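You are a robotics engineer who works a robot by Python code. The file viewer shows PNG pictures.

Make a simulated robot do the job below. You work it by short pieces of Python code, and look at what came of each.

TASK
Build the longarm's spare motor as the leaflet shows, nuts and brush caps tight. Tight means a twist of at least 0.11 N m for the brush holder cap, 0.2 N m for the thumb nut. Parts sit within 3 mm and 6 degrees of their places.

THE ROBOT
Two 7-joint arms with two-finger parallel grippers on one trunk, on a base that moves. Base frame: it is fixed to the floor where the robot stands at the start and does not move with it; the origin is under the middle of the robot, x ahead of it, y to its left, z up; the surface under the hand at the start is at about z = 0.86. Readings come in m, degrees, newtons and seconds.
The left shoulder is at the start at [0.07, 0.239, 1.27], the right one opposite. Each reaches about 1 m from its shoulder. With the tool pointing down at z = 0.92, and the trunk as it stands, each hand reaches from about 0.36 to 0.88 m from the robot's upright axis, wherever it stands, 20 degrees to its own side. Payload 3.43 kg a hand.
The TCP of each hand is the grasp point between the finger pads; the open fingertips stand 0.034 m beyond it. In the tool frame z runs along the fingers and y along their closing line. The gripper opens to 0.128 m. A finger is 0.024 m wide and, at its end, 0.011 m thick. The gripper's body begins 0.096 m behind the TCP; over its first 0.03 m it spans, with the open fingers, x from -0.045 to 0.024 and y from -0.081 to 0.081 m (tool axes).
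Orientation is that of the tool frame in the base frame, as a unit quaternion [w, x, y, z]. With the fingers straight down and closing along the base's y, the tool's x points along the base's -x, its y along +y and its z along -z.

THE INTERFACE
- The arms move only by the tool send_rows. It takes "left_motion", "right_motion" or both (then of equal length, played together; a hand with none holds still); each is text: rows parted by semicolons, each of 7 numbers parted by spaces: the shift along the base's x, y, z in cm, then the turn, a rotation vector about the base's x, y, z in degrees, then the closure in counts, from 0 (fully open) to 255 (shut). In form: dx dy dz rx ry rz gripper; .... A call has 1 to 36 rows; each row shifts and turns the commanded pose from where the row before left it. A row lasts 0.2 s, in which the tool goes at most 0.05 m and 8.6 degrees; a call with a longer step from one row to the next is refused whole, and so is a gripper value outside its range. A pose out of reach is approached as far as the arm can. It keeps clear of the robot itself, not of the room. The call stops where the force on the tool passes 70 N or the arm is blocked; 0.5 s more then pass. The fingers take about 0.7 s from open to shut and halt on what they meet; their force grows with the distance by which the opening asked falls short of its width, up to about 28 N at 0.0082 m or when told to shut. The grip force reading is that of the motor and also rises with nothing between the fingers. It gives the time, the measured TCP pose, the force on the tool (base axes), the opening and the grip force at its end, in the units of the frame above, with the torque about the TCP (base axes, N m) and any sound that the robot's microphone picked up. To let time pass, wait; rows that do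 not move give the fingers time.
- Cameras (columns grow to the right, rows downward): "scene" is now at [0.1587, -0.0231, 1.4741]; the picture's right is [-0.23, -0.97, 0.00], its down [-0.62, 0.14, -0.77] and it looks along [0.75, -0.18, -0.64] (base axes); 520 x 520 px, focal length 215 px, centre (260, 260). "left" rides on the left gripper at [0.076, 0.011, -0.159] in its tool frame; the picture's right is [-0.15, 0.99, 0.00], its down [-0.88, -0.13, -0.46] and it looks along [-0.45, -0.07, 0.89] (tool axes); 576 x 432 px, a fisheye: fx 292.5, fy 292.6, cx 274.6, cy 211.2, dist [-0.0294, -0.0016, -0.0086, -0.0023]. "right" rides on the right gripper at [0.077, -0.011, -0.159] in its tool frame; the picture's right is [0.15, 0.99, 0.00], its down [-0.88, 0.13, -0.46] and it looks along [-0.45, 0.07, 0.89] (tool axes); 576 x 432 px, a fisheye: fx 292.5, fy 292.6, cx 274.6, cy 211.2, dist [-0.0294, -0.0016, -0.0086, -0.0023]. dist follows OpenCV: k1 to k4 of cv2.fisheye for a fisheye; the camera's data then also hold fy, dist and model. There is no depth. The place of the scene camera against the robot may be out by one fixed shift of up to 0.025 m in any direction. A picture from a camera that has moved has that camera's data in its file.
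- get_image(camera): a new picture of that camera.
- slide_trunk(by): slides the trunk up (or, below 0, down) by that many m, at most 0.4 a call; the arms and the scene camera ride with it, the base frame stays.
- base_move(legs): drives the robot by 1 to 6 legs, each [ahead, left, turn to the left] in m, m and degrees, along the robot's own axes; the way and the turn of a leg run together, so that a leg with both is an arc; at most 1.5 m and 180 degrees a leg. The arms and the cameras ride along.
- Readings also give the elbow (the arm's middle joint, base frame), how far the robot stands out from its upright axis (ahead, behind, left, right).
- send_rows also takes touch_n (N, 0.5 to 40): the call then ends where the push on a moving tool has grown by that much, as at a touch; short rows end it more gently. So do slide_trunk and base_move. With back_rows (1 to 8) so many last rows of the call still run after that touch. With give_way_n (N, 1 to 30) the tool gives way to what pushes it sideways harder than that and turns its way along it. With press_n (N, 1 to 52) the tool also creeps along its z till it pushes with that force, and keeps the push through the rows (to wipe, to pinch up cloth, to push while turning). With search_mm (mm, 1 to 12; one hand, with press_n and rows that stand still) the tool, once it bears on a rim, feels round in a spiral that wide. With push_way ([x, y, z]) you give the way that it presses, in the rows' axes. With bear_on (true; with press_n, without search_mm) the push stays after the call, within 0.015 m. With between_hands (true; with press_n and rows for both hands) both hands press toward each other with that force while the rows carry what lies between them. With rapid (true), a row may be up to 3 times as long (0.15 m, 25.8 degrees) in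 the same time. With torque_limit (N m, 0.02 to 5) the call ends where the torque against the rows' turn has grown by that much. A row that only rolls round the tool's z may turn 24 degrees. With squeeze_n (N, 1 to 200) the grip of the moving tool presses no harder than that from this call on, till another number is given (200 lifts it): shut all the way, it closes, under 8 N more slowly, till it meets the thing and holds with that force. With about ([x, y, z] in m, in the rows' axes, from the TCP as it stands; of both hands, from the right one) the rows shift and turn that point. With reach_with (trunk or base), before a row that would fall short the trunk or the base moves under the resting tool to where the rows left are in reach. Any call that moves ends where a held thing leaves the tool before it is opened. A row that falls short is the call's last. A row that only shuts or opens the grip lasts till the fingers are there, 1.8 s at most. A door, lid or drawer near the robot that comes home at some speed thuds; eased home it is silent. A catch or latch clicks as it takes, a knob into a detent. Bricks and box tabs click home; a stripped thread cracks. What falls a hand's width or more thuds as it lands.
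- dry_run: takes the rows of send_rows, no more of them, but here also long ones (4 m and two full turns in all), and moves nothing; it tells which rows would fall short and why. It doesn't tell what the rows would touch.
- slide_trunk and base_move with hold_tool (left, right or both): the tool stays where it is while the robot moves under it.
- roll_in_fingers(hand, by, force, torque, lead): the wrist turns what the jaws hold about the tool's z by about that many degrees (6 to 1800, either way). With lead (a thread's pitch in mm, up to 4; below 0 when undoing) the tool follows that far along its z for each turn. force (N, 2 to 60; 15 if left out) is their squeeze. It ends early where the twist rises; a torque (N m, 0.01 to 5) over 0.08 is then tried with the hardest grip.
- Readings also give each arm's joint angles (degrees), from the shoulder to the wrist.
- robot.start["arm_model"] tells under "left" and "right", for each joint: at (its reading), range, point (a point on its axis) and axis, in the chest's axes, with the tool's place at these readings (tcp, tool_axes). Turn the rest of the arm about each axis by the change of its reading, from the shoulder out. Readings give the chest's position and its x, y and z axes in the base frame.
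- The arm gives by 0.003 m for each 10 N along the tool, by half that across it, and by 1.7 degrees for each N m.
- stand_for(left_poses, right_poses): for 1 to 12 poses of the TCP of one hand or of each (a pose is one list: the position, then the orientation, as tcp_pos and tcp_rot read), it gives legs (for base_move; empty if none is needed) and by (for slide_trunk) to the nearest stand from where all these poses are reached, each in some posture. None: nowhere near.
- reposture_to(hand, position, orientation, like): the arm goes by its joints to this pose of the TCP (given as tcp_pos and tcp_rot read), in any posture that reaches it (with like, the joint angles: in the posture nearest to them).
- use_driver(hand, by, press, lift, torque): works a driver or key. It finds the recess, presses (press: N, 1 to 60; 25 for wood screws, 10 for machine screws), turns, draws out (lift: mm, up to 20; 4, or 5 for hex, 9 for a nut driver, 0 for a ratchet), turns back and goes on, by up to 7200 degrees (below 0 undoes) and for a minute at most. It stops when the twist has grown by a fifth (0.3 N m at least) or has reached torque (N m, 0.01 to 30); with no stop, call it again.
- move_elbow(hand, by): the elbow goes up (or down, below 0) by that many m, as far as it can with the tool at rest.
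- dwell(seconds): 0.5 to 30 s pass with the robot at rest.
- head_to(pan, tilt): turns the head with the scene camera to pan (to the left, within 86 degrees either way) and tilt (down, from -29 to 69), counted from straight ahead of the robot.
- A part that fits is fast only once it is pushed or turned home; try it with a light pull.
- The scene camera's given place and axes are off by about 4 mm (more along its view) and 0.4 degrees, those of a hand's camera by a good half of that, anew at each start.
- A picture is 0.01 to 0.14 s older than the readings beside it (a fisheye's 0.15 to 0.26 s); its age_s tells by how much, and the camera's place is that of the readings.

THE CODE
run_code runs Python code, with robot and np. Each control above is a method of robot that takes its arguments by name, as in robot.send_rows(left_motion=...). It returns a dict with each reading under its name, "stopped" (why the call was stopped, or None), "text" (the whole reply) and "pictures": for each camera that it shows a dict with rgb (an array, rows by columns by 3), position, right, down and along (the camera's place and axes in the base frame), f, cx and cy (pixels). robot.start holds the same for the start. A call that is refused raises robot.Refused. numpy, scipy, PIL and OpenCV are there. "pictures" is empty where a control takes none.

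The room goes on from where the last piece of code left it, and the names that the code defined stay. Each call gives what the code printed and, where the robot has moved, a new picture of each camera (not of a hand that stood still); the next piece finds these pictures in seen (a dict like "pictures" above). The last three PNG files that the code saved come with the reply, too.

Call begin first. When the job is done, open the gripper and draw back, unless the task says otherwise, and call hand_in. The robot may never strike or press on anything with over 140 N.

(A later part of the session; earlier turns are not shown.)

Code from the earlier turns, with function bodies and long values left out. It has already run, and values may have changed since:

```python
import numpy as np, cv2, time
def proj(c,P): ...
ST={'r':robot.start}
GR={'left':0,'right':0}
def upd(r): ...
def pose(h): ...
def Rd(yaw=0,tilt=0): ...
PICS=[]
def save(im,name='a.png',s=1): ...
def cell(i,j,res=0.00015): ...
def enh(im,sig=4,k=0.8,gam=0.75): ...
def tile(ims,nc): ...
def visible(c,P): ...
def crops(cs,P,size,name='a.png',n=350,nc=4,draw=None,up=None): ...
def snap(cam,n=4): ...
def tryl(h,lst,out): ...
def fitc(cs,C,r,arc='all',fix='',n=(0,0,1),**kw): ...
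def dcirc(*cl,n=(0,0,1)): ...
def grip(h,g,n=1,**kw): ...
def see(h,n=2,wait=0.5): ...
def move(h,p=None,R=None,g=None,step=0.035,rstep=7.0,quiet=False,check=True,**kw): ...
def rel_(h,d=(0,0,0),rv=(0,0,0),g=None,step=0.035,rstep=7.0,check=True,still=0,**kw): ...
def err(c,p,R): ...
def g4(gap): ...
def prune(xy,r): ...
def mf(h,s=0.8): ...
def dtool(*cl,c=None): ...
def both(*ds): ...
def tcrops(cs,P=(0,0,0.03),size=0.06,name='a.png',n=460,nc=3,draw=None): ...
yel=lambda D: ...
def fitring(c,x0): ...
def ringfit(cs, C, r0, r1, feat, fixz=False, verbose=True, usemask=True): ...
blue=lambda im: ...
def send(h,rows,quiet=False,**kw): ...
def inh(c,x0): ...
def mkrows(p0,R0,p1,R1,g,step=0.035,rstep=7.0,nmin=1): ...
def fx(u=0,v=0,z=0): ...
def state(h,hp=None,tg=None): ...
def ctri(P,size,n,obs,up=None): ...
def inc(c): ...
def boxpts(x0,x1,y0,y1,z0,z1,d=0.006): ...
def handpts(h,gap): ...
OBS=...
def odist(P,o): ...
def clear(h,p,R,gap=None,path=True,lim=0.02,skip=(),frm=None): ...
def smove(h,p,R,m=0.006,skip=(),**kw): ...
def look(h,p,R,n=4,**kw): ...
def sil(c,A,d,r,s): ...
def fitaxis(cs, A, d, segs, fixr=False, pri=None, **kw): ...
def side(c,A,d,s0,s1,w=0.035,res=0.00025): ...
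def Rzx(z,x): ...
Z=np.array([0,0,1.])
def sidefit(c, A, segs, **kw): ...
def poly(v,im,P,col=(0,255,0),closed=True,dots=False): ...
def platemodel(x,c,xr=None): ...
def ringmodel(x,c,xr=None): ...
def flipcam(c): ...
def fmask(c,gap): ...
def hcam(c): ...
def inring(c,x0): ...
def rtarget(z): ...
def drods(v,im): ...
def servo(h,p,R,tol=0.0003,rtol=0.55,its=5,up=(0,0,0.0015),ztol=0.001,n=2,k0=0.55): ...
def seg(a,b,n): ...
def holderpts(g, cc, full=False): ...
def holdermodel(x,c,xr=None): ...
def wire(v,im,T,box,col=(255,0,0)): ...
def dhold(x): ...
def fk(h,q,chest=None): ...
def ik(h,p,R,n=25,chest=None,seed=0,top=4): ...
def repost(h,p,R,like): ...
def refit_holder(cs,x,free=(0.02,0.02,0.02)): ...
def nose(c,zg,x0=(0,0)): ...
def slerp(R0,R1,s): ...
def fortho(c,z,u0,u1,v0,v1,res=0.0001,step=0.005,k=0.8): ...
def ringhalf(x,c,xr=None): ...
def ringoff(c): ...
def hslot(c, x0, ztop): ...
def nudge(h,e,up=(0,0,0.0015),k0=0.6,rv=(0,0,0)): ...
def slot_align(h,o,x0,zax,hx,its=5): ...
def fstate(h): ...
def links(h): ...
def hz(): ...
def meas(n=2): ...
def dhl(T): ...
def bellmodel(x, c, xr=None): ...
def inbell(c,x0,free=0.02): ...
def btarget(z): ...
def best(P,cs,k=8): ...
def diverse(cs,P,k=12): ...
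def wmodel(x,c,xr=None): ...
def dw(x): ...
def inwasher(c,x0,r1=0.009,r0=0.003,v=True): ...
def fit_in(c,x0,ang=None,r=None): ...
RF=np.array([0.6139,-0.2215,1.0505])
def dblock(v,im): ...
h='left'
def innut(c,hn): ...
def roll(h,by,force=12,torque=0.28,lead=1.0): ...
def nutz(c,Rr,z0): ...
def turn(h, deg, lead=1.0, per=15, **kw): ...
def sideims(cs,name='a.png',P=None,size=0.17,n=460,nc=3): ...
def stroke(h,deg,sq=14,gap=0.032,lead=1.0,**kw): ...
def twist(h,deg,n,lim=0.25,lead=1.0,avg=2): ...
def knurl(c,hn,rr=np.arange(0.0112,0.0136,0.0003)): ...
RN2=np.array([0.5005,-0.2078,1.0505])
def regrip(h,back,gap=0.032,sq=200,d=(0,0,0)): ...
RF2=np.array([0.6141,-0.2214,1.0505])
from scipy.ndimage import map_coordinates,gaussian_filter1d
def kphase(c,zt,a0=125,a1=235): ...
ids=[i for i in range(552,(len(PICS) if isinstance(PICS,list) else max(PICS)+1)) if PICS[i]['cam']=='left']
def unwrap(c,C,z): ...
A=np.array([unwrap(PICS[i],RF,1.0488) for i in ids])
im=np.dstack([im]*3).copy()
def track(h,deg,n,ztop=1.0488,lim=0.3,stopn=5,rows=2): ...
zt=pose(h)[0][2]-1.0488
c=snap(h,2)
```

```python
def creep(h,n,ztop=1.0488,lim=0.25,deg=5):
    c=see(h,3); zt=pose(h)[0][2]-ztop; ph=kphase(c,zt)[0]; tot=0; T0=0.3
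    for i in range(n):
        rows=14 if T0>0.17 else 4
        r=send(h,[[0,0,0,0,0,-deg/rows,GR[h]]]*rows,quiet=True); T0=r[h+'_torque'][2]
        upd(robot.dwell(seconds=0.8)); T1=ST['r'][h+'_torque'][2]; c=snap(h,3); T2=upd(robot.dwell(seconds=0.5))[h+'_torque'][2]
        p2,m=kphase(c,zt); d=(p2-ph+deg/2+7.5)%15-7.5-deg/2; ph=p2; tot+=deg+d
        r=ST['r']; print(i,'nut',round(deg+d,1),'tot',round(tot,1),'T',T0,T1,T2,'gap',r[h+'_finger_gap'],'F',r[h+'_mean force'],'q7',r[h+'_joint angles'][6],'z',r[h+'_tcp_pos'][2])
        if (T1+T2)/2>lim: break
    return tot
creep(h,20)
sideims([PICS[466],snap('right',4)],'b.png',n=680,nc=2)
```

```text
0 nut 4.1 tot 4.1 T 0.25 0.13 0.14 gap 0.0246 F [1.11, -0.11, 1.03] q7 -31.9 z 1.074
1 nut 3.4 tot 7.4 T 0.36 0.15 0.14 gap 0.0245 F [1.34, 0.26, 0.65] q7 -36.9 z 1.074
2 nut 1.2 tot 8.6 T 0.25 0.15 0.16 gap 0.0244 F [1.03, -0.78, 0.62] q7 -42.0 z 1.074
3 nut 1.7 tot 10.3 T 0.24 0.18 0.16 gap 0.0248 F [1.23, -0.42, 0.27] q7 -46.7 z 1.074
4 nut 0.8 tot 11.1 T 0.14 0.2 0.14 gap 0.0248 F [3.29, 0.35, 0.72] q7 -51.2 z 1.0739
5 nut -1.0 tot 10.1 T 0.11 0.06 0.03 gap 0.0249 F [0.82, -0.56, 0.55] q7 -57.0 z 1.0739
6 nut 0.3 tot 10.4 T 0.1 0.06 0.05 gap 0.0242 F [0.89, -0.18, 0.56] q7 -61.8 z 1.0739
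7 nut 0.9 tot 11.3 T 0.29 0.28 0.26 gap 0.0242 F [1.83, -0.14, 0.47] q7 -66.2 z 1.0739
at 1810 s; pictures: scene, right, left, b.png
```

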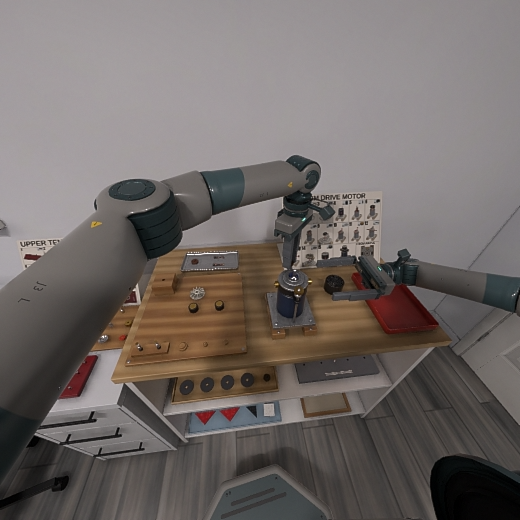

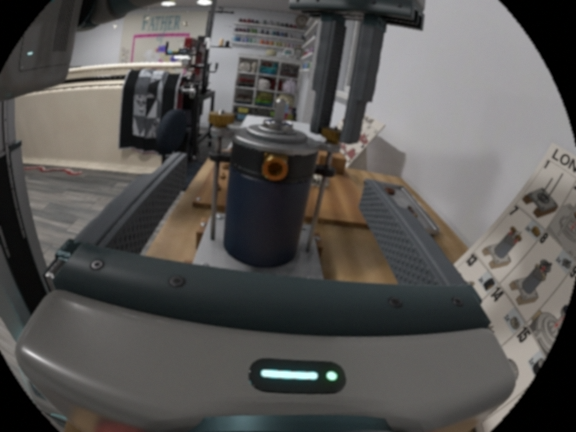

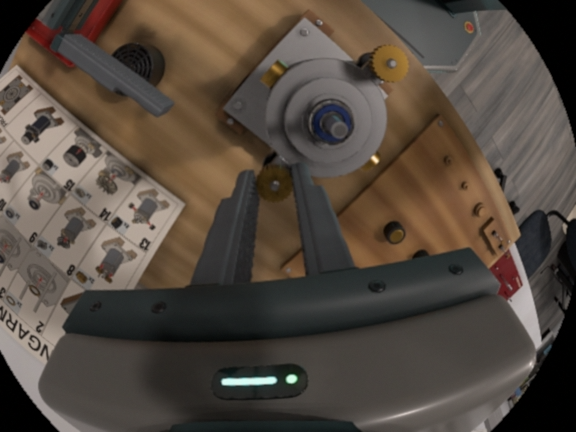

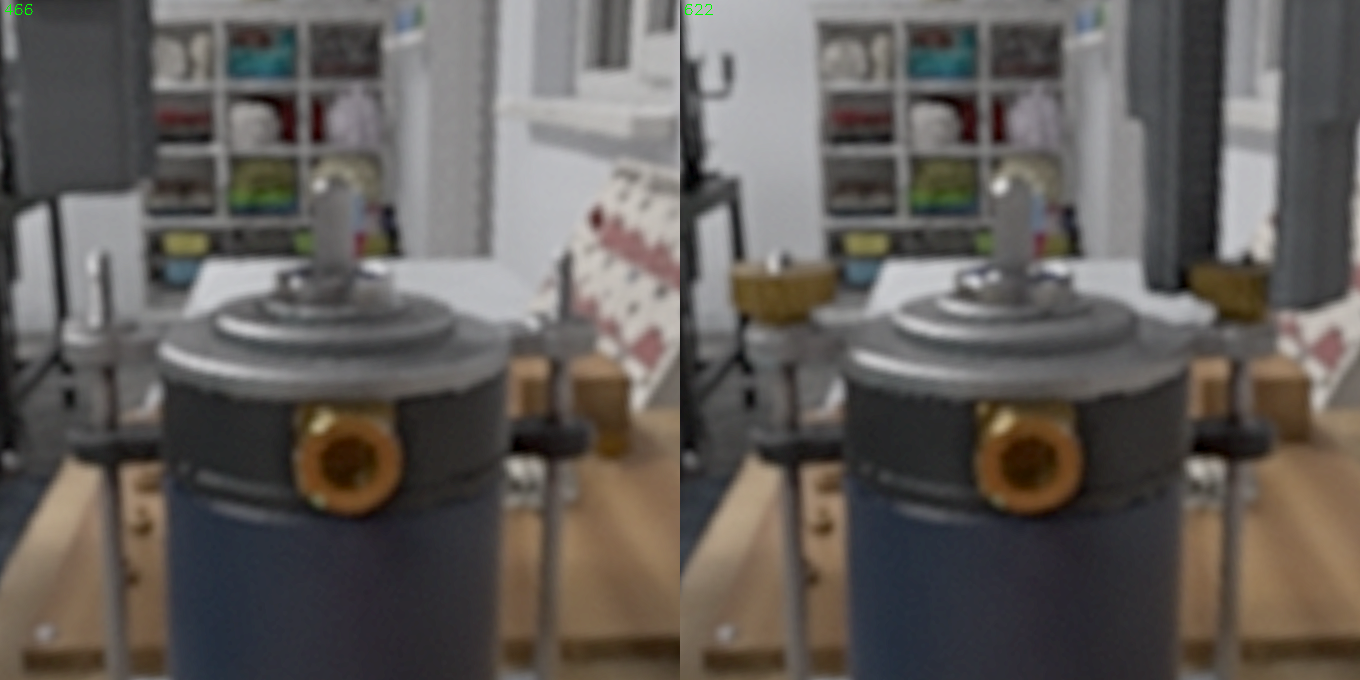

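```python
creep(h,1,deg=2,lim=9)
print([upd(robot.dwell(seconds=0.8))['left_torque'][2] for i in range(5)])
grip(h,g4(0.032),3,quiet=True); fstate(h)
rel_(h,(0,0,0.042),step=0.008)
smove(h,np.array([RN2[0],RN2[1],1.118]),Rd(83))
move(h,np.array([RN2[0],RN2[1],1.092]),Rd(83),step=0.008)
c=servo(h,np.array([0.5003,-0.2077,1.090]),Rd(83),tol=0.0005,its=3,k0=0.45)
move(h,np.array([0.5003,-0.2077,1.0745]),Rd(83),step=0.002,touch_n=3)
grip(h,255,2,squeeze_n=200); fstate(h)
creep(h,10,deg=4)
```

```text
0 nut -0.0 tot -0.0 T 0.28 0.29 0.29 gap 0.0242 F [3.74, -1.45, 0.79] q7 -68.0 z 1.0739
[0.26, 0.23, 0.21, 0.27, 0.18]
  uvz [  55.8   -0.2 1073.7] F uvz [ 0.3  0.1 -0. ] T [-0.03, -0.03, -0.02] gap 0.0324 gf 0.0
left t=1823.6 p=[ 0.6133 -0.2209  1.1171] F=[ 0.3  0.9 -0.2] T=[ 0.01 -0.03 -0.01] gap=0.0324 gf=0.0 stop=None
left t=1825.9 p=[ 0.5015 -0.2074  1.1163] F=[ 0.2 -0.2  0. ] T=[0.02 0.01 0.02] gap=0.0324 gf=0.0 stop=None
left t=1827.5 p=[ 0.5007 -0.2078  1.0931] F=[ 0.4 -0.3 -1.1] T=[-0.02  0.03  0.  ] gap=0.0324 gf=0.0 stop=None
  servo 625 184 [-0.09  0.17 -3.06] [ 0.02 -0.09  0.09]
  servo 626 190 [ 0.63 -0.06 -0.04] [0.02 0.01 0.06]
  servo 627 185 [ 0.54 -0.09 -0.45] [0.   0.02 0.06]
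  servo 628 192 [0.29 1.03 0.63] [-0.03  0.02  0.06]
left t=1834.3 p=[ 0.4984 -0.2072  1.0748] F=[-0.6  0.6  0.1] T=[ 0.02  0.   -0.04] gap=0.0324 gf=0.0 stop=None
left t=1835.0 p=[ 0.5002 -0.2067  1.0742] F=[0.3 2.5 0.2] T=[ 0.01 -0.16 -0.03] gap=0.0244 gf=28.0 stop=None
  uvz [ -57.5    0.8 1074.2] F uvz [0.6 2.5 0.3] T [0.02, -0.05, -0.01] gap 0.0244 gf 27.8
0 nut -0.1 tot -0.1 T 0.11 0.08 0.05 gap 0.0245 F [2.08, -0.2, 0.15] q7 -7.6 z 1.0742
1 nut 1.0 tot 0.9 T 0.19 0.1 0.11 gap 0.0244 F [2.05, -1.17, 0.56] q7 -11.6 z 1.0742
2 nut 1.1 tot 1.9 T 0.33 0.32 0.29 gap 0.0245 F [1.93, -1.17, 0.59] q7 -15.1 z 1.0741
at 1848 s; pictures: scene, left
```

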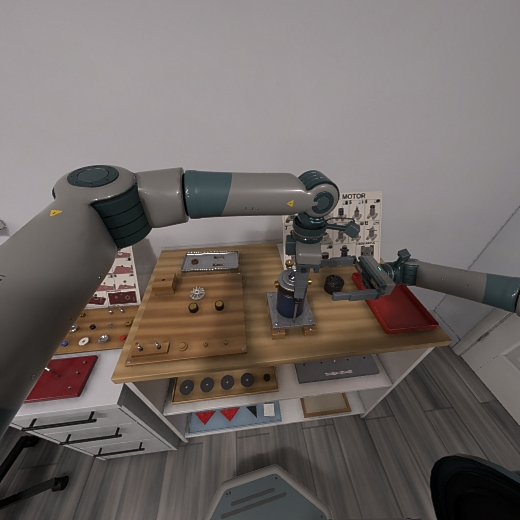

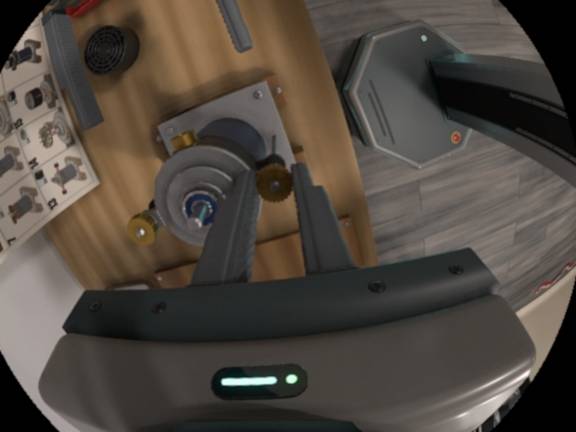

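```python
creep(h,8,deg=3,lim=0.42)
```

```text
0 nut -0.1 tot -0.1 T 0.36 0.28 0.26 gap 0.0246 F [1.6, -0.74, 0.12] q7 -18.3 z 1.0741
1 nut -0.1 tot -0.2 T 0.31 0.26 0.24 gap 0.0248 F [2.32, -0.71, 0.14] q7 -21.0 z 1.0741
2 nut 0.1 tot -0.1 T 0.22 0.21 0.19 gap 0.0249 F [4.65, 0.96, -0.3] q7 -24.0 z 1.0741
3 nut -0.3 tot -0.5 T 0.21 0.18 0.19 gap 0.0249 F [4.41, -1.47, 0.49] q7 -26.8 z 1.0741
4 nut -0.2 tot -0.7 T 0.19 0.14 0.13 gap 0.0248 F [2.67, -0.26, 0.58] q7 -29.8 z 1.074
5 nut -0.8 tot -1.4 T 0.12 0.1 0.06 gap 0.0247 F [2.32, 2.1, -0.21] q7 -32.8 z 1.074
6 nut 2.6 tot 1.2 T 0.08 0.06 0.07 gap 0.0245 F [4.05, -1.24, 0.17] q7 -35.6 z 1.074
7 nut 0.1 tot 1.2 T 0.13 0.1 0.11 gap 0.0245 F [1.95, -2.11, -0.05] q7 -38.9 z 1.0748
at 1878 s; pictures: scene, right, left
```

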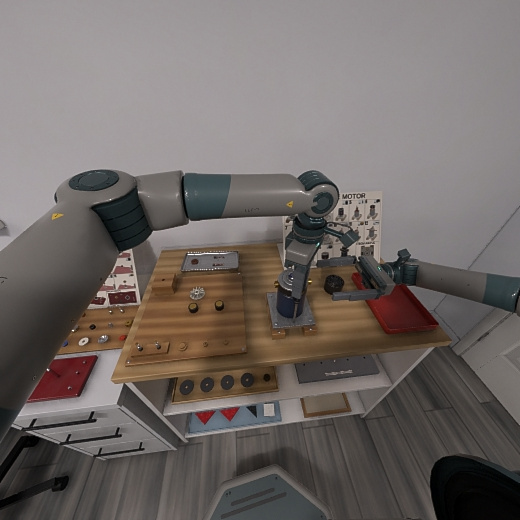

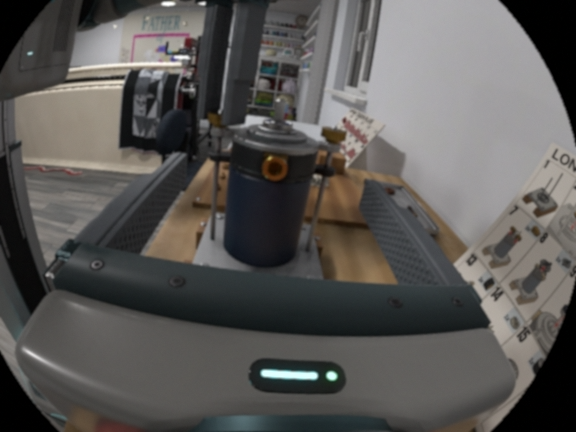

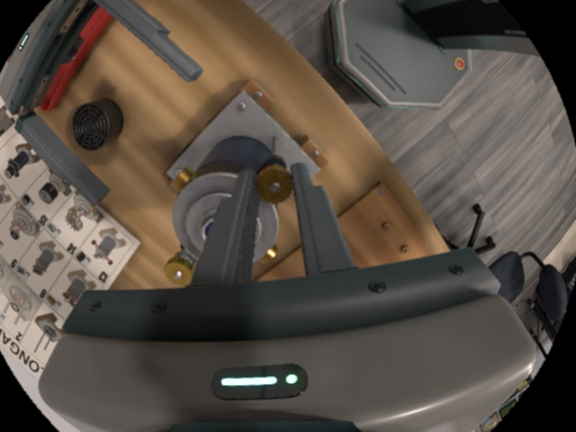

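```python
grip(h,g4(0.032),3,quiet=True); fstate(h)
rel_(h,(0,0,0.042),step=0.008)
smove(h,np.array([RF2[0],RF2[1],1.118]),Rd(95))
move(h,np.array([RF2[0],RF2[1],1.092]),Rd(95),step=0.008)
c=servo(h,np.array([0.6143,-0.2215,1.090]),Rd(95),tol=0.0005,its=3,k0=0.45)
move(h,np.array([0.6143,-0.2215,1.0745]),Rd(95),step=0.002,touch_n=3)
grip(h,255,2,squeeze_n=200); fstate(h)
creep(h,14,deg=3.5,lim=0.42)
```

```text
uvz [ -56.5   -1.  1075.7] F uvz [-0.2  0.   0.1] T [-0.02, -0.03, -0.02] gap 0.0324 gf 0.1
left t=1882.7 p=[ 0.5011 -0.2069  1.1175] F=[ 0.  -0.9 -0.2] T=[-0.02 -0.05  0.  ] gap=0.0324 gf=0.0 stop=None
left t=1885.3 p=[ 0.6146 -0.2227  1.1171] F=[ 0.7 -0.1  0.2] T=[-0.01  0.    0.02] gap=0.0324 gf=0.1 stop=None
left t=1887.7 p=[ 0.6115 -0.2213  1.093 ] F=[ 0.2 -0.5 -0.4] T=[-0.03  0.01 -0.02] gap=0.0324 gf=0.1 stop=None
  servo 642 160 [ 2.35 -0.11 -3.27] [-0.22 -0.17  0.07]
  servo 643 165 [-0.51 -0.88  0.2 ] [-0.14 -0.25  0.06]
  servo 644 155 [0.09 0.23 0.07] [-0.28 -0.24  0.05]
left t=1893.1 p=[ 0.6143 -0.2208  1.0742] F=[0.7 0.1 0.3] T=[ 0.02 -0.01  0.01] gap=0.0324 gf=0.1 stop=None
left t=1893.9 p=[ 0.6128 -0.2224  1.0751] F=[-1.9  1.5  1.1] T=[-0.02 -0.01 -0.02] gap=0.0245 gf=27.7 stop=None
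  uvz [  56.1   -1.1 1075.1] F uvz [-2.6 -0.2  0.9] T [-0.03, 0.0, 0.01] gap 0.0245 gf 27.6
0 nut 0.6 tot 0.6 T 0.22 0.24 0.21 gap 0.0248 F [-1.66, -0.35, 0.49] q7 -16.9 z 1.0748
1 nut -0.4 tot 0.2 T 0.22 0.14 0.16 gap 0.0248 F [-2.39, -1.62, 0.17] q7 -20.0 z 1.0747
2 nut 0.5 tot 0.7 T 0.07 0.09 0.08 gap 0.0247 F [-2.13, 0.12, 0.52] q7 -23.9 z 1.0746
3 nut -0.1 tot 0.6 T 0.13 0.12 0.04 gap 0.0248 F [-3.04, -1.23, 0.59] q7 -27.4 z 1.0747
4 nut 0.1 tot 0.7 T 0.07 0.03 0.04 gap 0.0243 F [-2.69, 0.33, 0.15] q7 -31.1 z 1.0746
5 nut 0.6 tot 1.3 T 0.19 0.16 0.14 gap 0.0242 F [-2.46, 0.34, 0.07] q7 -34.3 z 1.0746
6 nut 0.4 tot 1.7 T 0.26 0.19 0.23 gap 0.0243 F [-3.08, 0.83, 0.37] q7 -37.5 z 1.0746
7 nut -0.7 tot 1.0 T 0.31 0.36 0.29 gap 0.0246 F [-1.71, -0.41, 0.52] q7 -41.0 z 1.0746
8 nut -0.0 tot 0.9 T 0.27 0.26 0.24 gap 0.0249 F [-2.62, 0.83, 0.38] q7 -44.7 z 1.0745
9 nut 0.2 tot 1.1 T 0.23 0.19 0.17 gap 0.025 F [-2.85, 0.51, 0.18] q7 -48.2 z 1.0744
10 nut -0.6 tot 0.5 T 0.19 0.19 0.16 gap 0.025 F [-1.89, 0.1, 0.27] q7 -51.9 z 1.075
11 nut 0.1 tot 0.6 T 0.1 0.1 0.03 gap 0.0249 F [-1.7, 0.32, 0.52] q7 -55.7 z 1.0751
12 nut -0.5 tot 0.1 T 0.08 0.03 0.02 gap 0.0246 F [-3.11, 0.54, 0.37] q7 -59.2 z 1.0751
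13 nut 0.2 tot 0.3 T 0.1 0.07 0.08 gap 0.0243 F [-2.38, 1.45, 0.43] q7 -62.8 z 1.0751
at 1947 s; pictures: scene, right, left
```

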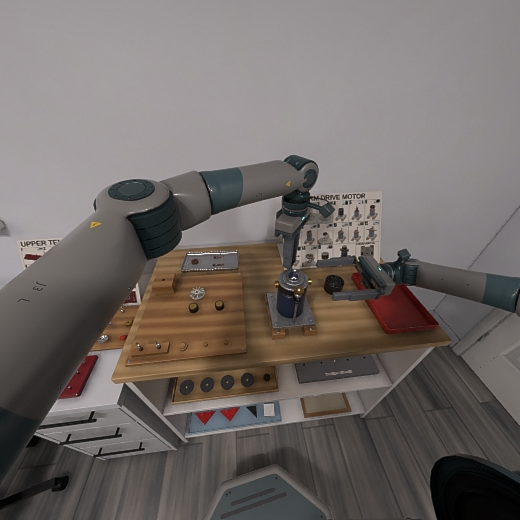

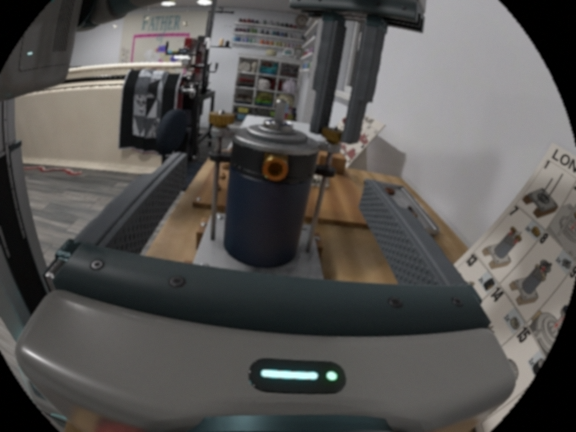

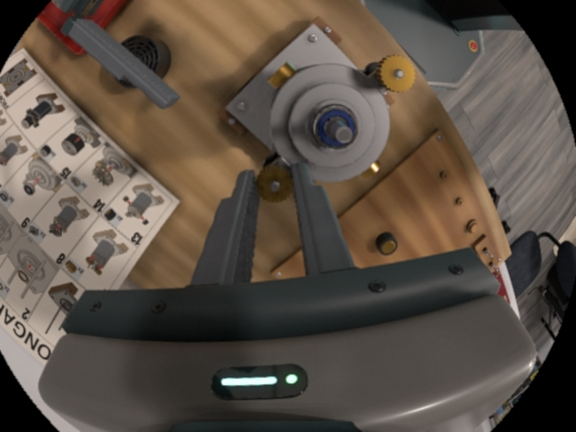

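```python
grip(h,g4(0.032),3,quiet=True)
rel_(h,(0,0,0.05),step=0.008)
c=see(h,3)
OBS['brush']=('b',(0.524,0.22),(0.016,0.05),0.87,0.935)
smove(h,np.array([0.58,0.05,1.10]),Rd(30),g=g4(0.05))
WB=[]
tryl(h,[((0.545,0.22,1.0),0,0,0),((0.53,0.20,0.99),83,0,0),((0.53,0.25,0.99),-50,0,0),((0.51,0.22,0.99),140,0,0)],WB)
crops(WB,np.array([0.524,0.218,0.895]),0.10,'a.png',n=680,nc=2,up=Z)
```

```text
left t=1949.6 p=[ 0.614  -0.2226  1.1242] F=[-0.1  0.8 -0.2] T=[0.04 0.01 0.01] gap=0.0323 gf=0.0 stop=None
left t=1952.7 p=[0.5789 0.0497 1.1007] F=[-2.  -0.1 -0.7] T=[ 0.02 -0.03  0.01] gap=0.0507 gf=0.1 stop=None
(0.51, 0.22, 0.99) 140 left hand would fall short: row 3, 4, 5, 6, 7, 8, 9, 10, 11, 12, 13, 14, 15, 16, 17, 18, 19, 20, 21, 22, 23, 24, 25, 26 (row 3: joint 7 at its end (1 is at the shoulder); short by 0.001 m and 4.0 degrees; another posture of the arm reaches the last pose; with reach_with the robot looks for a place from which the rows are in reach)
[(661, 60), (662, 93), (663, 5)]
at 1966 s; pictures: scene, right, left, a.png
```

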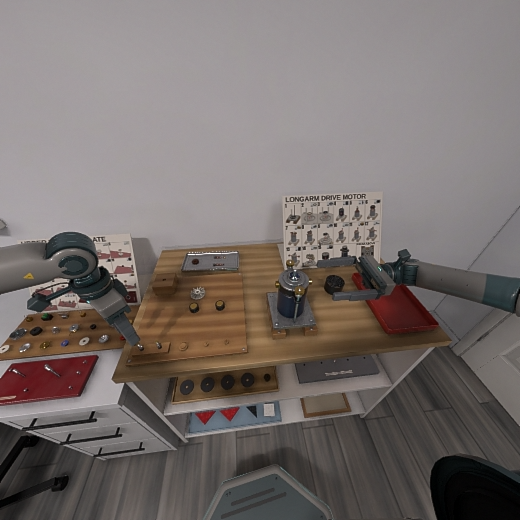

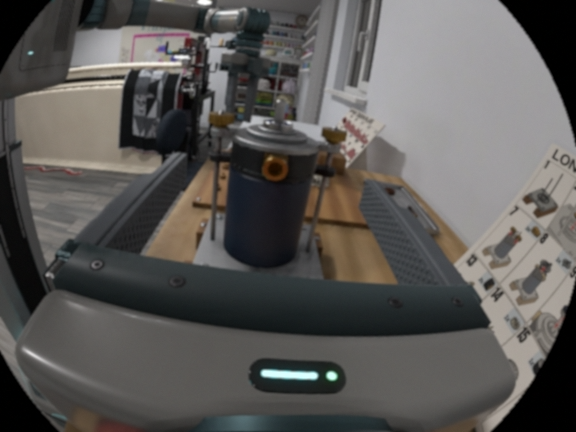

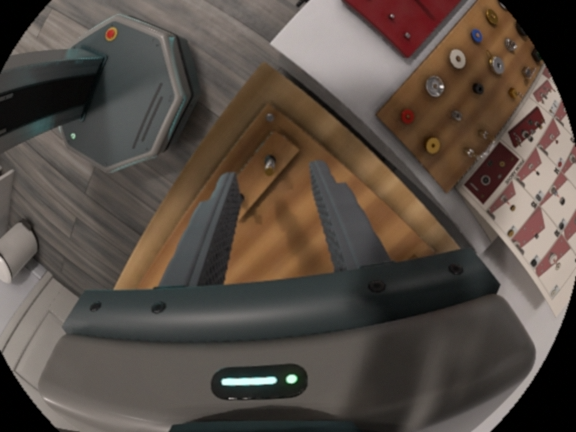

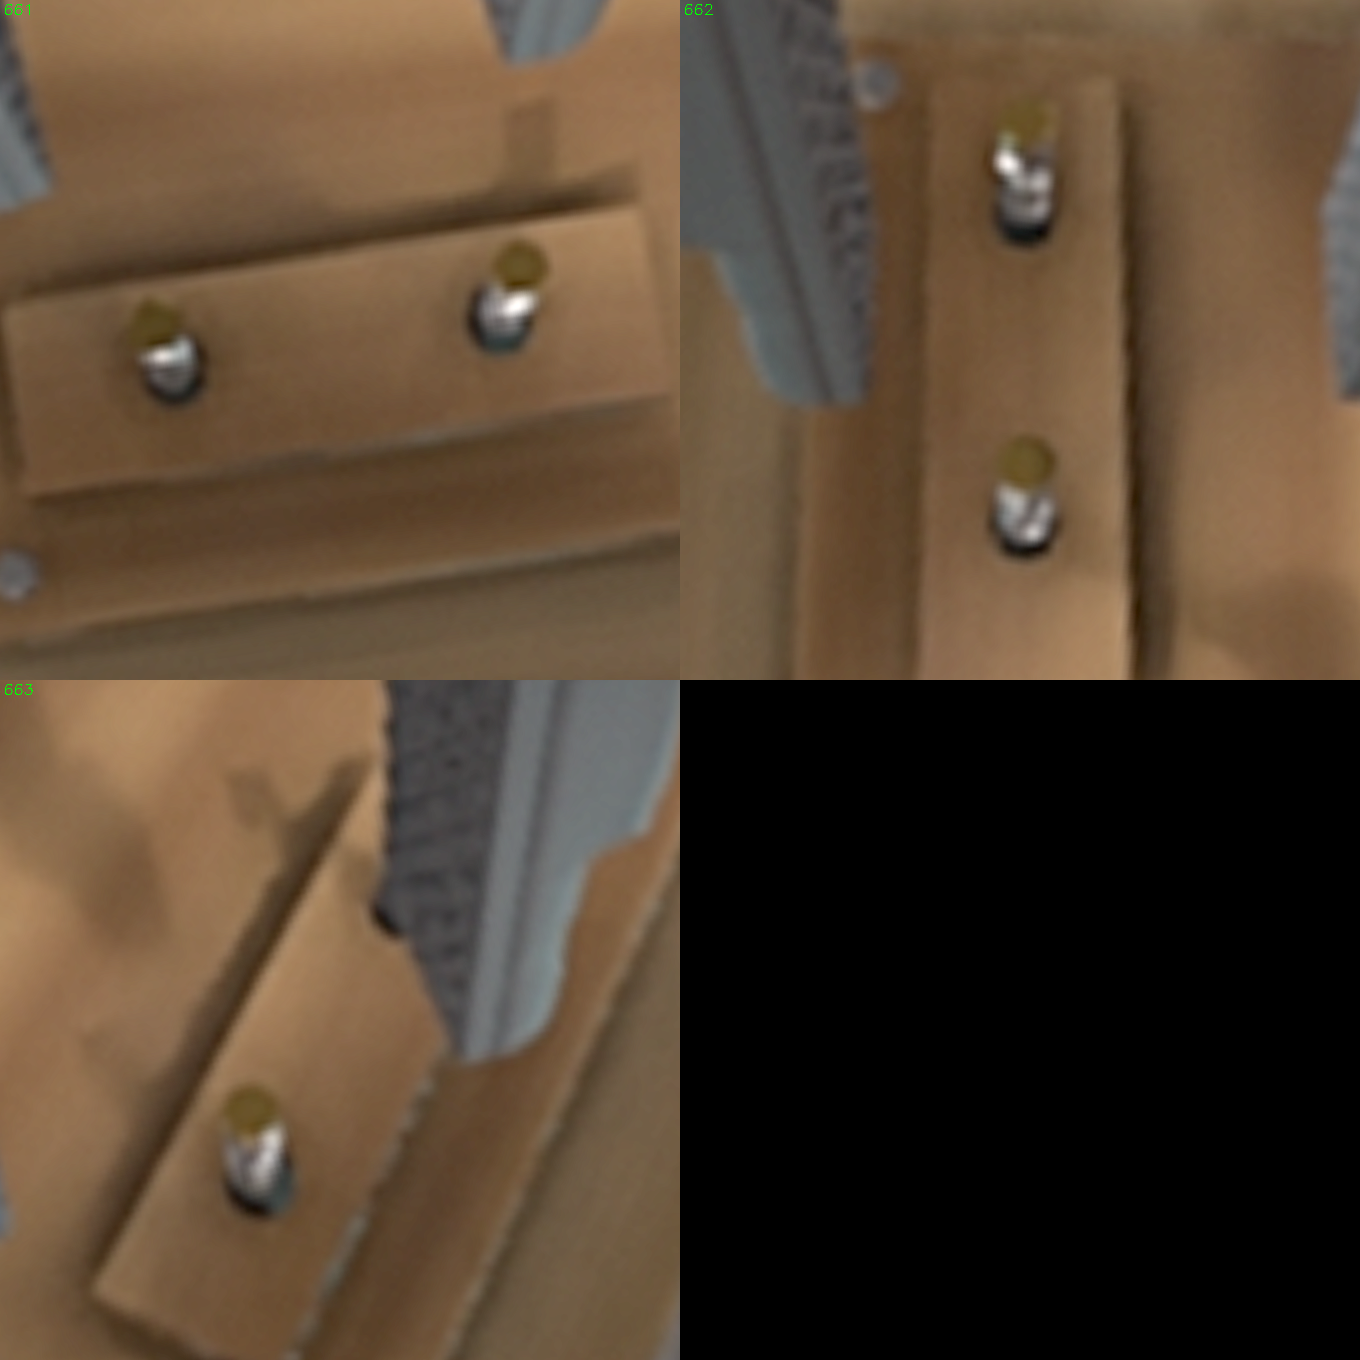

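```python
al=[c for c in (PICS if isinstance(PICS,list) else PICS.values()) if c.get('nloc',0)>15]
PB=np.array([0.524,0.218,0.897])
o=[c for c in al if visible(c,PB) and np.linalg.norm(c['position']-PB)<0.36]
o.sort(key=lambda c:-np.linalg.norm((c['position']-PB)[:2])/np.linalg.norm(c['position']-PB)**2)
crops(diverse(o[:60],PB,9),PB,0.085,'a.png',n=460,nc=3,up=Z)
ims=[enh(cell(1,5,0.00013),sig=3) if False else cell(*divmod(k-1,6),0.00013) for k in (12,13,14,15)]
hh=min(i.shape[0] for i in ims); ww=min(i.shape[1] for i in ims)
save(tile([i[:hh,:ww] for i in ims],2),'b.png')
```

```text
at 1966 s; pictures: a.png, b.png
```

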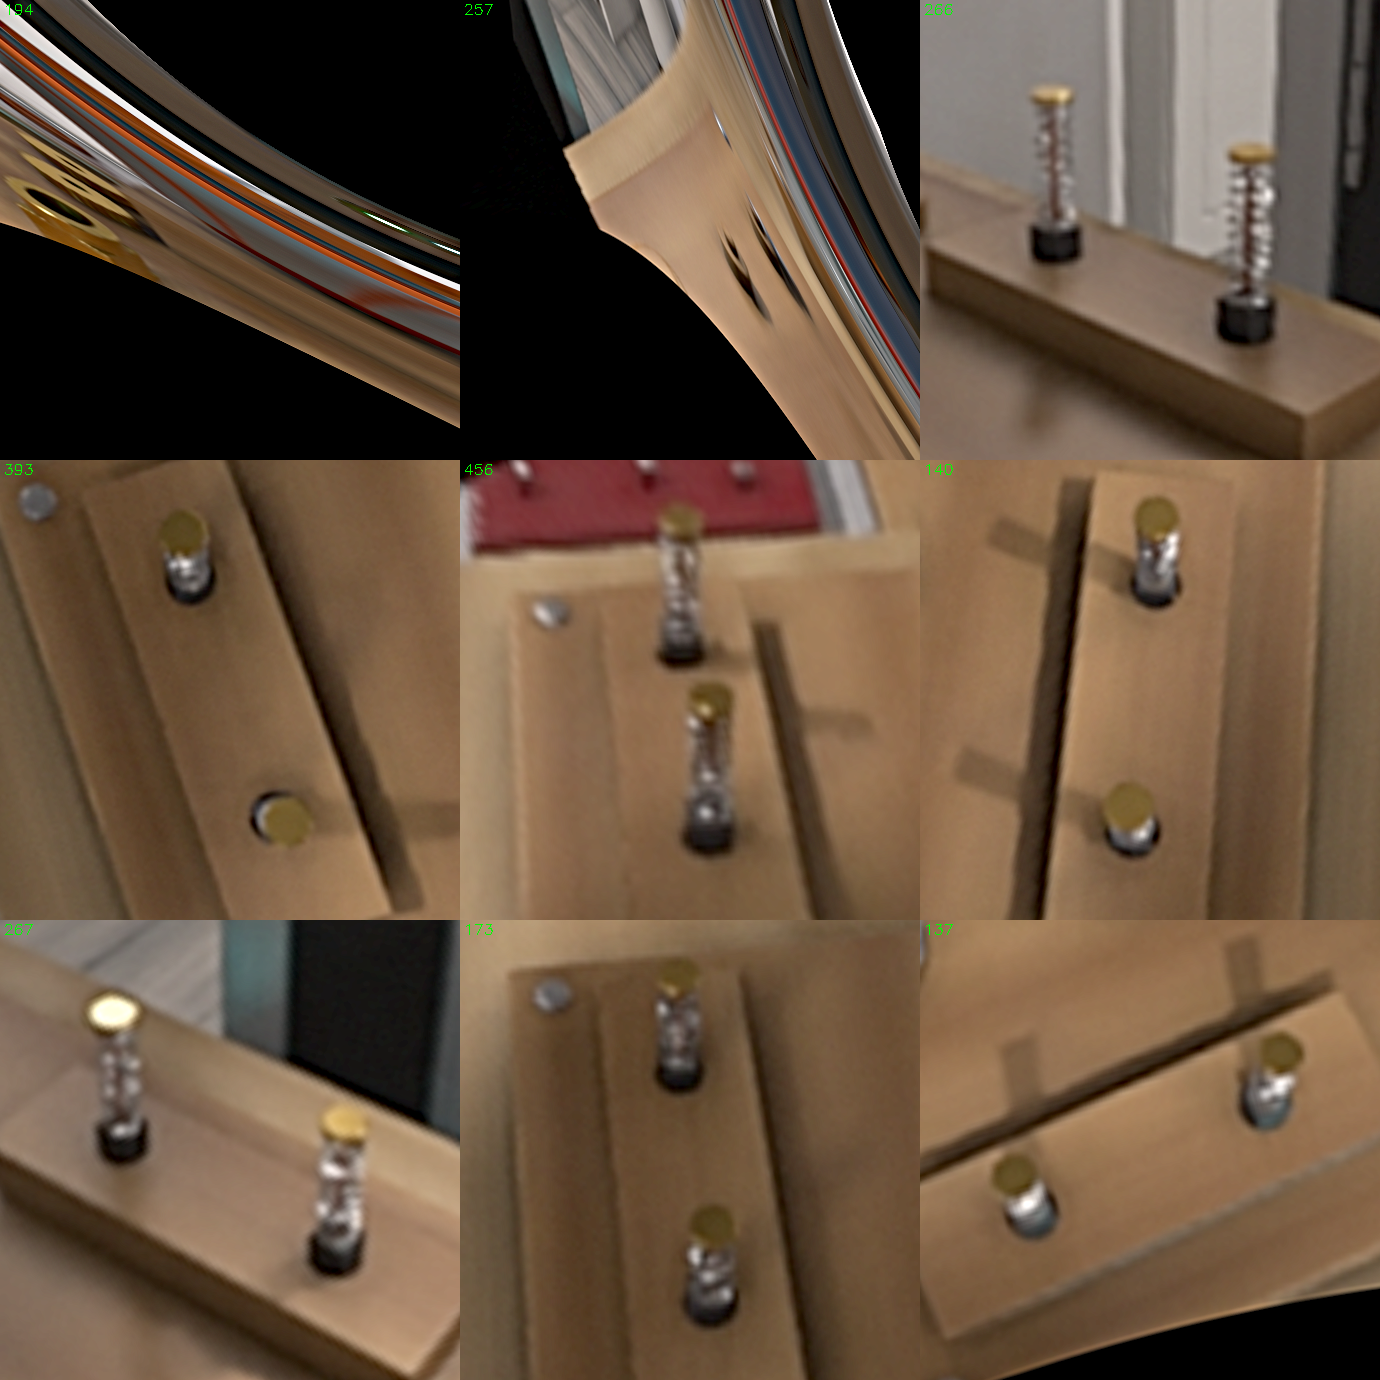

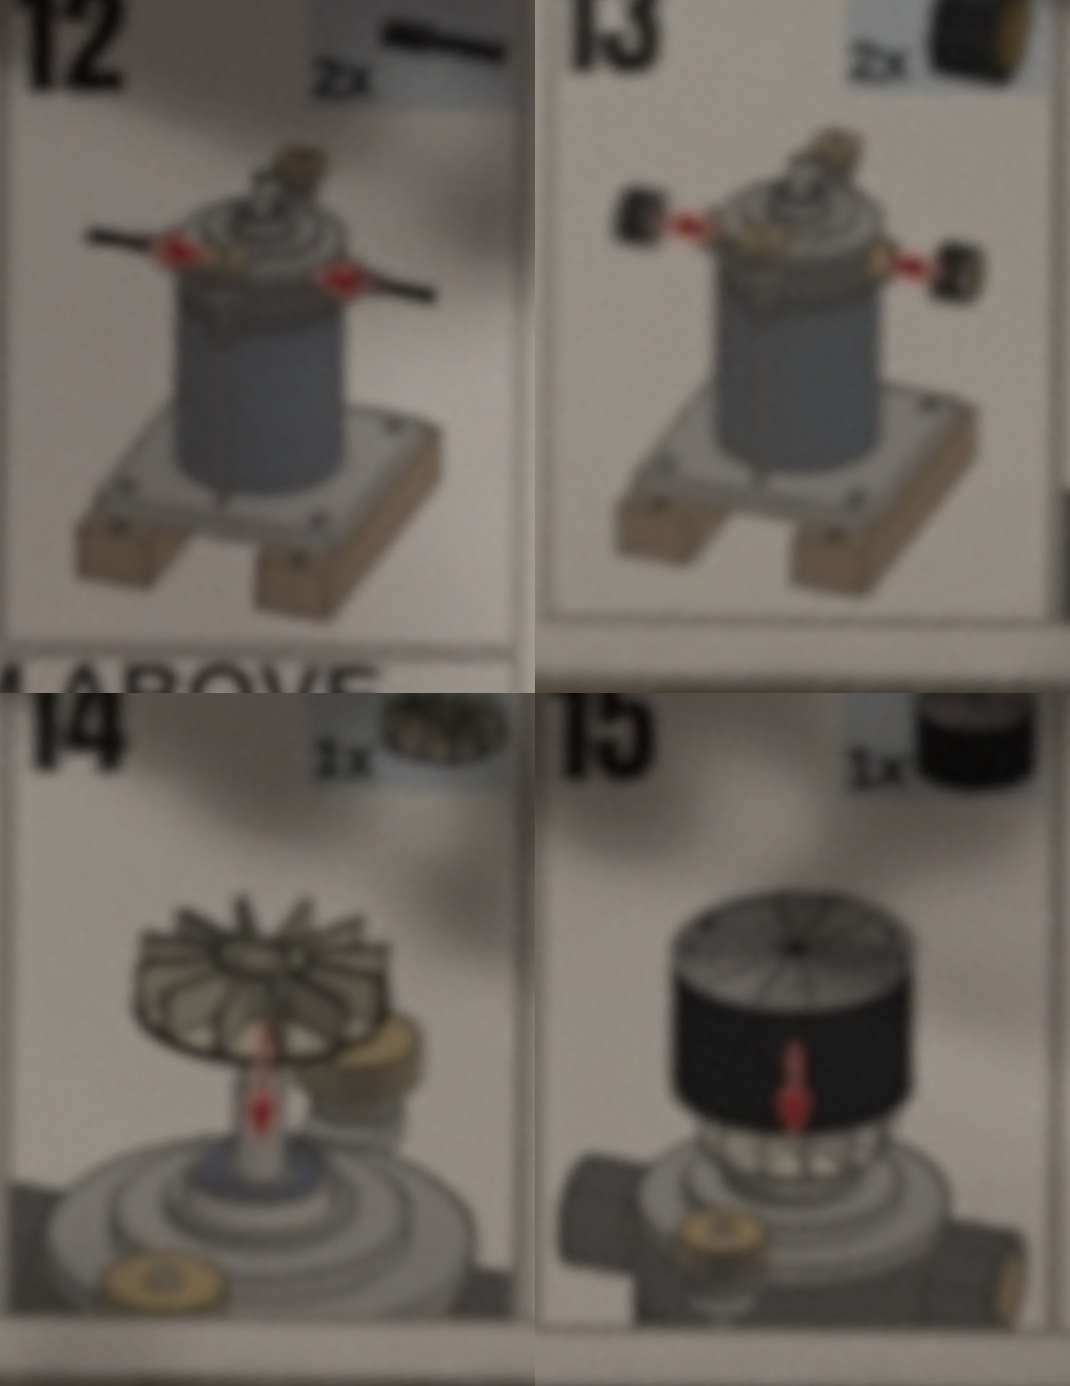

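```python
d1=ctri(PB,0.085,460,[(266,1052,95),(393,287,821),(456,711,701),(140,1130,806),(267,113,1012),(173,712,1225),(137,1281,1053)],up=Z)
d2=ctri(PB,0.085,460,[(266,1251,153),(393,183,533),(456,681,521),(140,1157,517),(267,344,1125),(173,678,976),(137,1014,1172)],up=Z)
vb=[PICS[i] for i in (266,267,456,393,140,173,137,661,662)]
BD1=fitc(vb[1:],d1,0.004); BD2=fitc(vb[1:],d2,0.004)
def dbr(B):
    return dcirc(B,np.r_[B[:2],0.886,0.0045],np.r_[B[:2],0.880,0.0045],np.r_[B[:2],0.872,0.0045])
crops(vb[:3]+vb[7:],BD1[:3]-[0,0,0.018],0.05,'a.png',n=460,nc=3,up=Z,draw=dbr(BD1))
crops(vb[:3]+vb[7:],BD2[:3]-[0,0,0.018],0.05,'b.png',n=460,nc=3,up=Z,draw=dbr(BD2))
```

```text
[524.05 201.68 915.17] [array([27.9, 24.5]), array([-12.3, -55.5]), array([  0.5, -28.2]), array([  16.1, -235.3]), array([37.2, 34.1]), array([  1. , -43.1]), array([-51.8,  22.7])]
[526.19 233.81 925.59] [array([-34.7, -56.3]), array([13.4, 39.6]), array([ 0.5, -8.3]), array([-18.4, 225.7]), array([-37.9, -60.7]), array([ 2. , 12.9]), array([ 45.7, -22.5])]
fit [523.33 201.4  914.06   3.98] n 263 / 576 med 0.33
fit [526.33 234.46 922.67   3.21] n 212 / 504 med 0.36
at 1966 s; pictures: a.png, b.png
```

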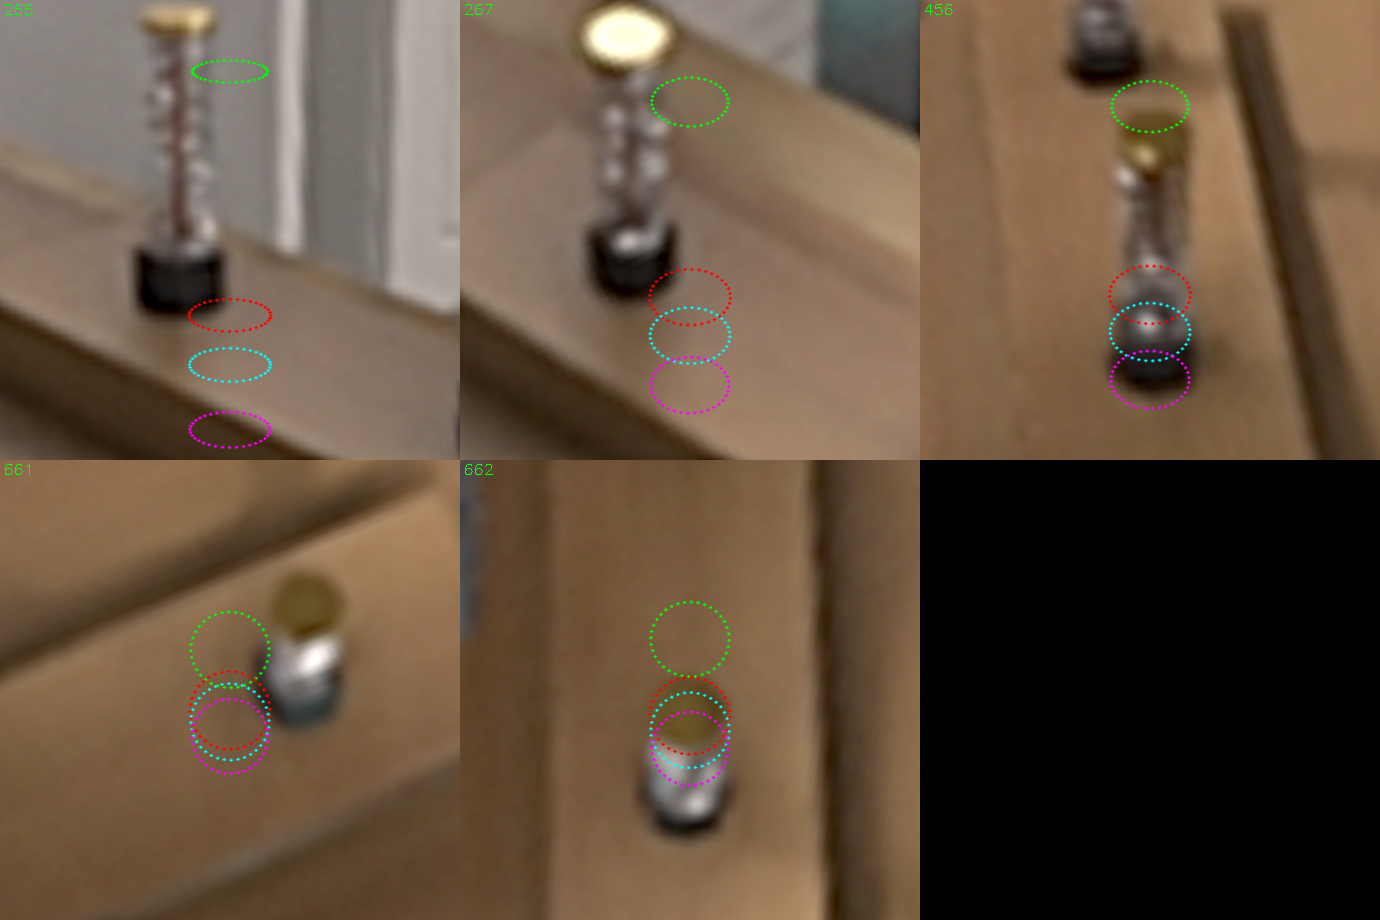

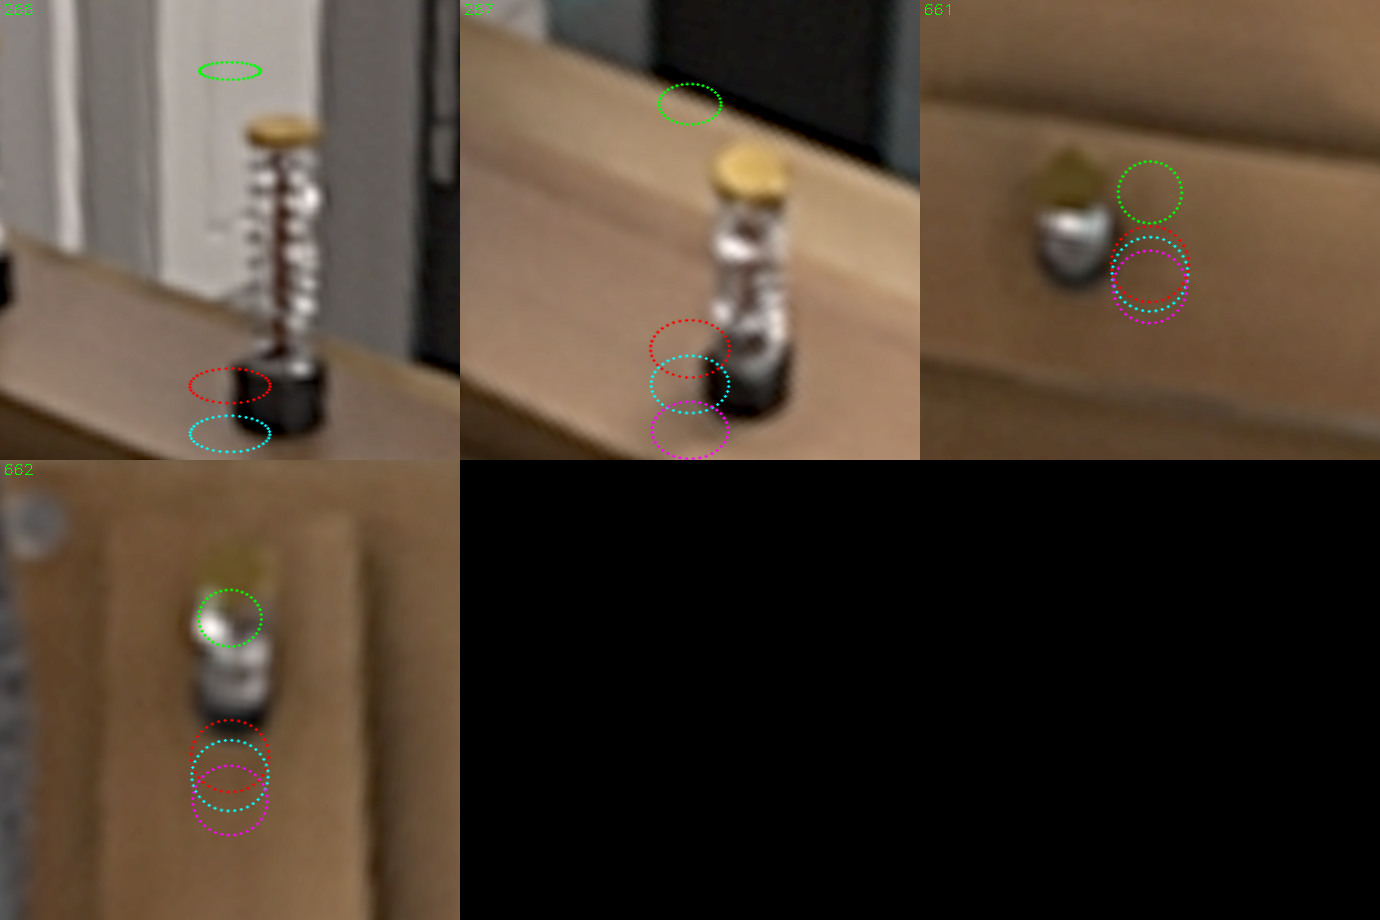

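```python
d1=ctri(PB,0.085,460,[(266,1052,95),(393,287,821),(456,711,701),(140,1157,517),(267,113,1012),(173,712,1225),(137,1281,1053)],up=Z)
d2=ctri(PB,0.085,460,[(266,1251,153),(393,183,533),(456,681,521),(140,1130,806),(267,344,1125),(173,678,976),(137,1014,1172)],up=Z)
BD1=fitc(vb[1:],d1,0.004); BD2=fitc(vb[1:],d2,0.004)
def dbr(B):
    return dcirc(B,np.r_[B[:2],0.890,0.0045],np.r_[B[:2],0.884,0.0045],np.r_[B[:2],0.872,0.0045])
crops(vb[:3]+vb[7:]+[vb[3]],BD1[:3]-[0,0,0.02],0.055,'a.png',n=460,nc=3,up=Z,draw=dbr(BD1))
crops(vb[:3]+vb[7:]+[vb[4]],BD2[:3]-[0,0,0.02],0.055,'b.png',n=460,nc=3,up=Z,draw=dbr(BD2))
```

```text
[521.77 192.71 917.72] [array([-0.4,  0.6]), array([1.4, 0.8]), array([ 0.1, -2.6]), array([ 0.7, -1.4]), array([1.1, 1.1]), array([1.2, 1. ]), array([0.3, 2.1])]
[528.08 242.24 917.62] [array([-0.3,  1.3]), array([2.6, 1.5]), array([ 0.5, -0.8]), array([-1.3, -0.8]), array([ 0.2, -2. ]), array([ 1.6, -0.9]), array([0.1, 5.5])]
fit [521.93 192.75 917.8    3.71] n 515 / 576 med 0.23
fit [528.23 242.24 918.29   3.57] n 402 / 504 med 0.35
at 1966 s; pictures: a.png, b.png
```

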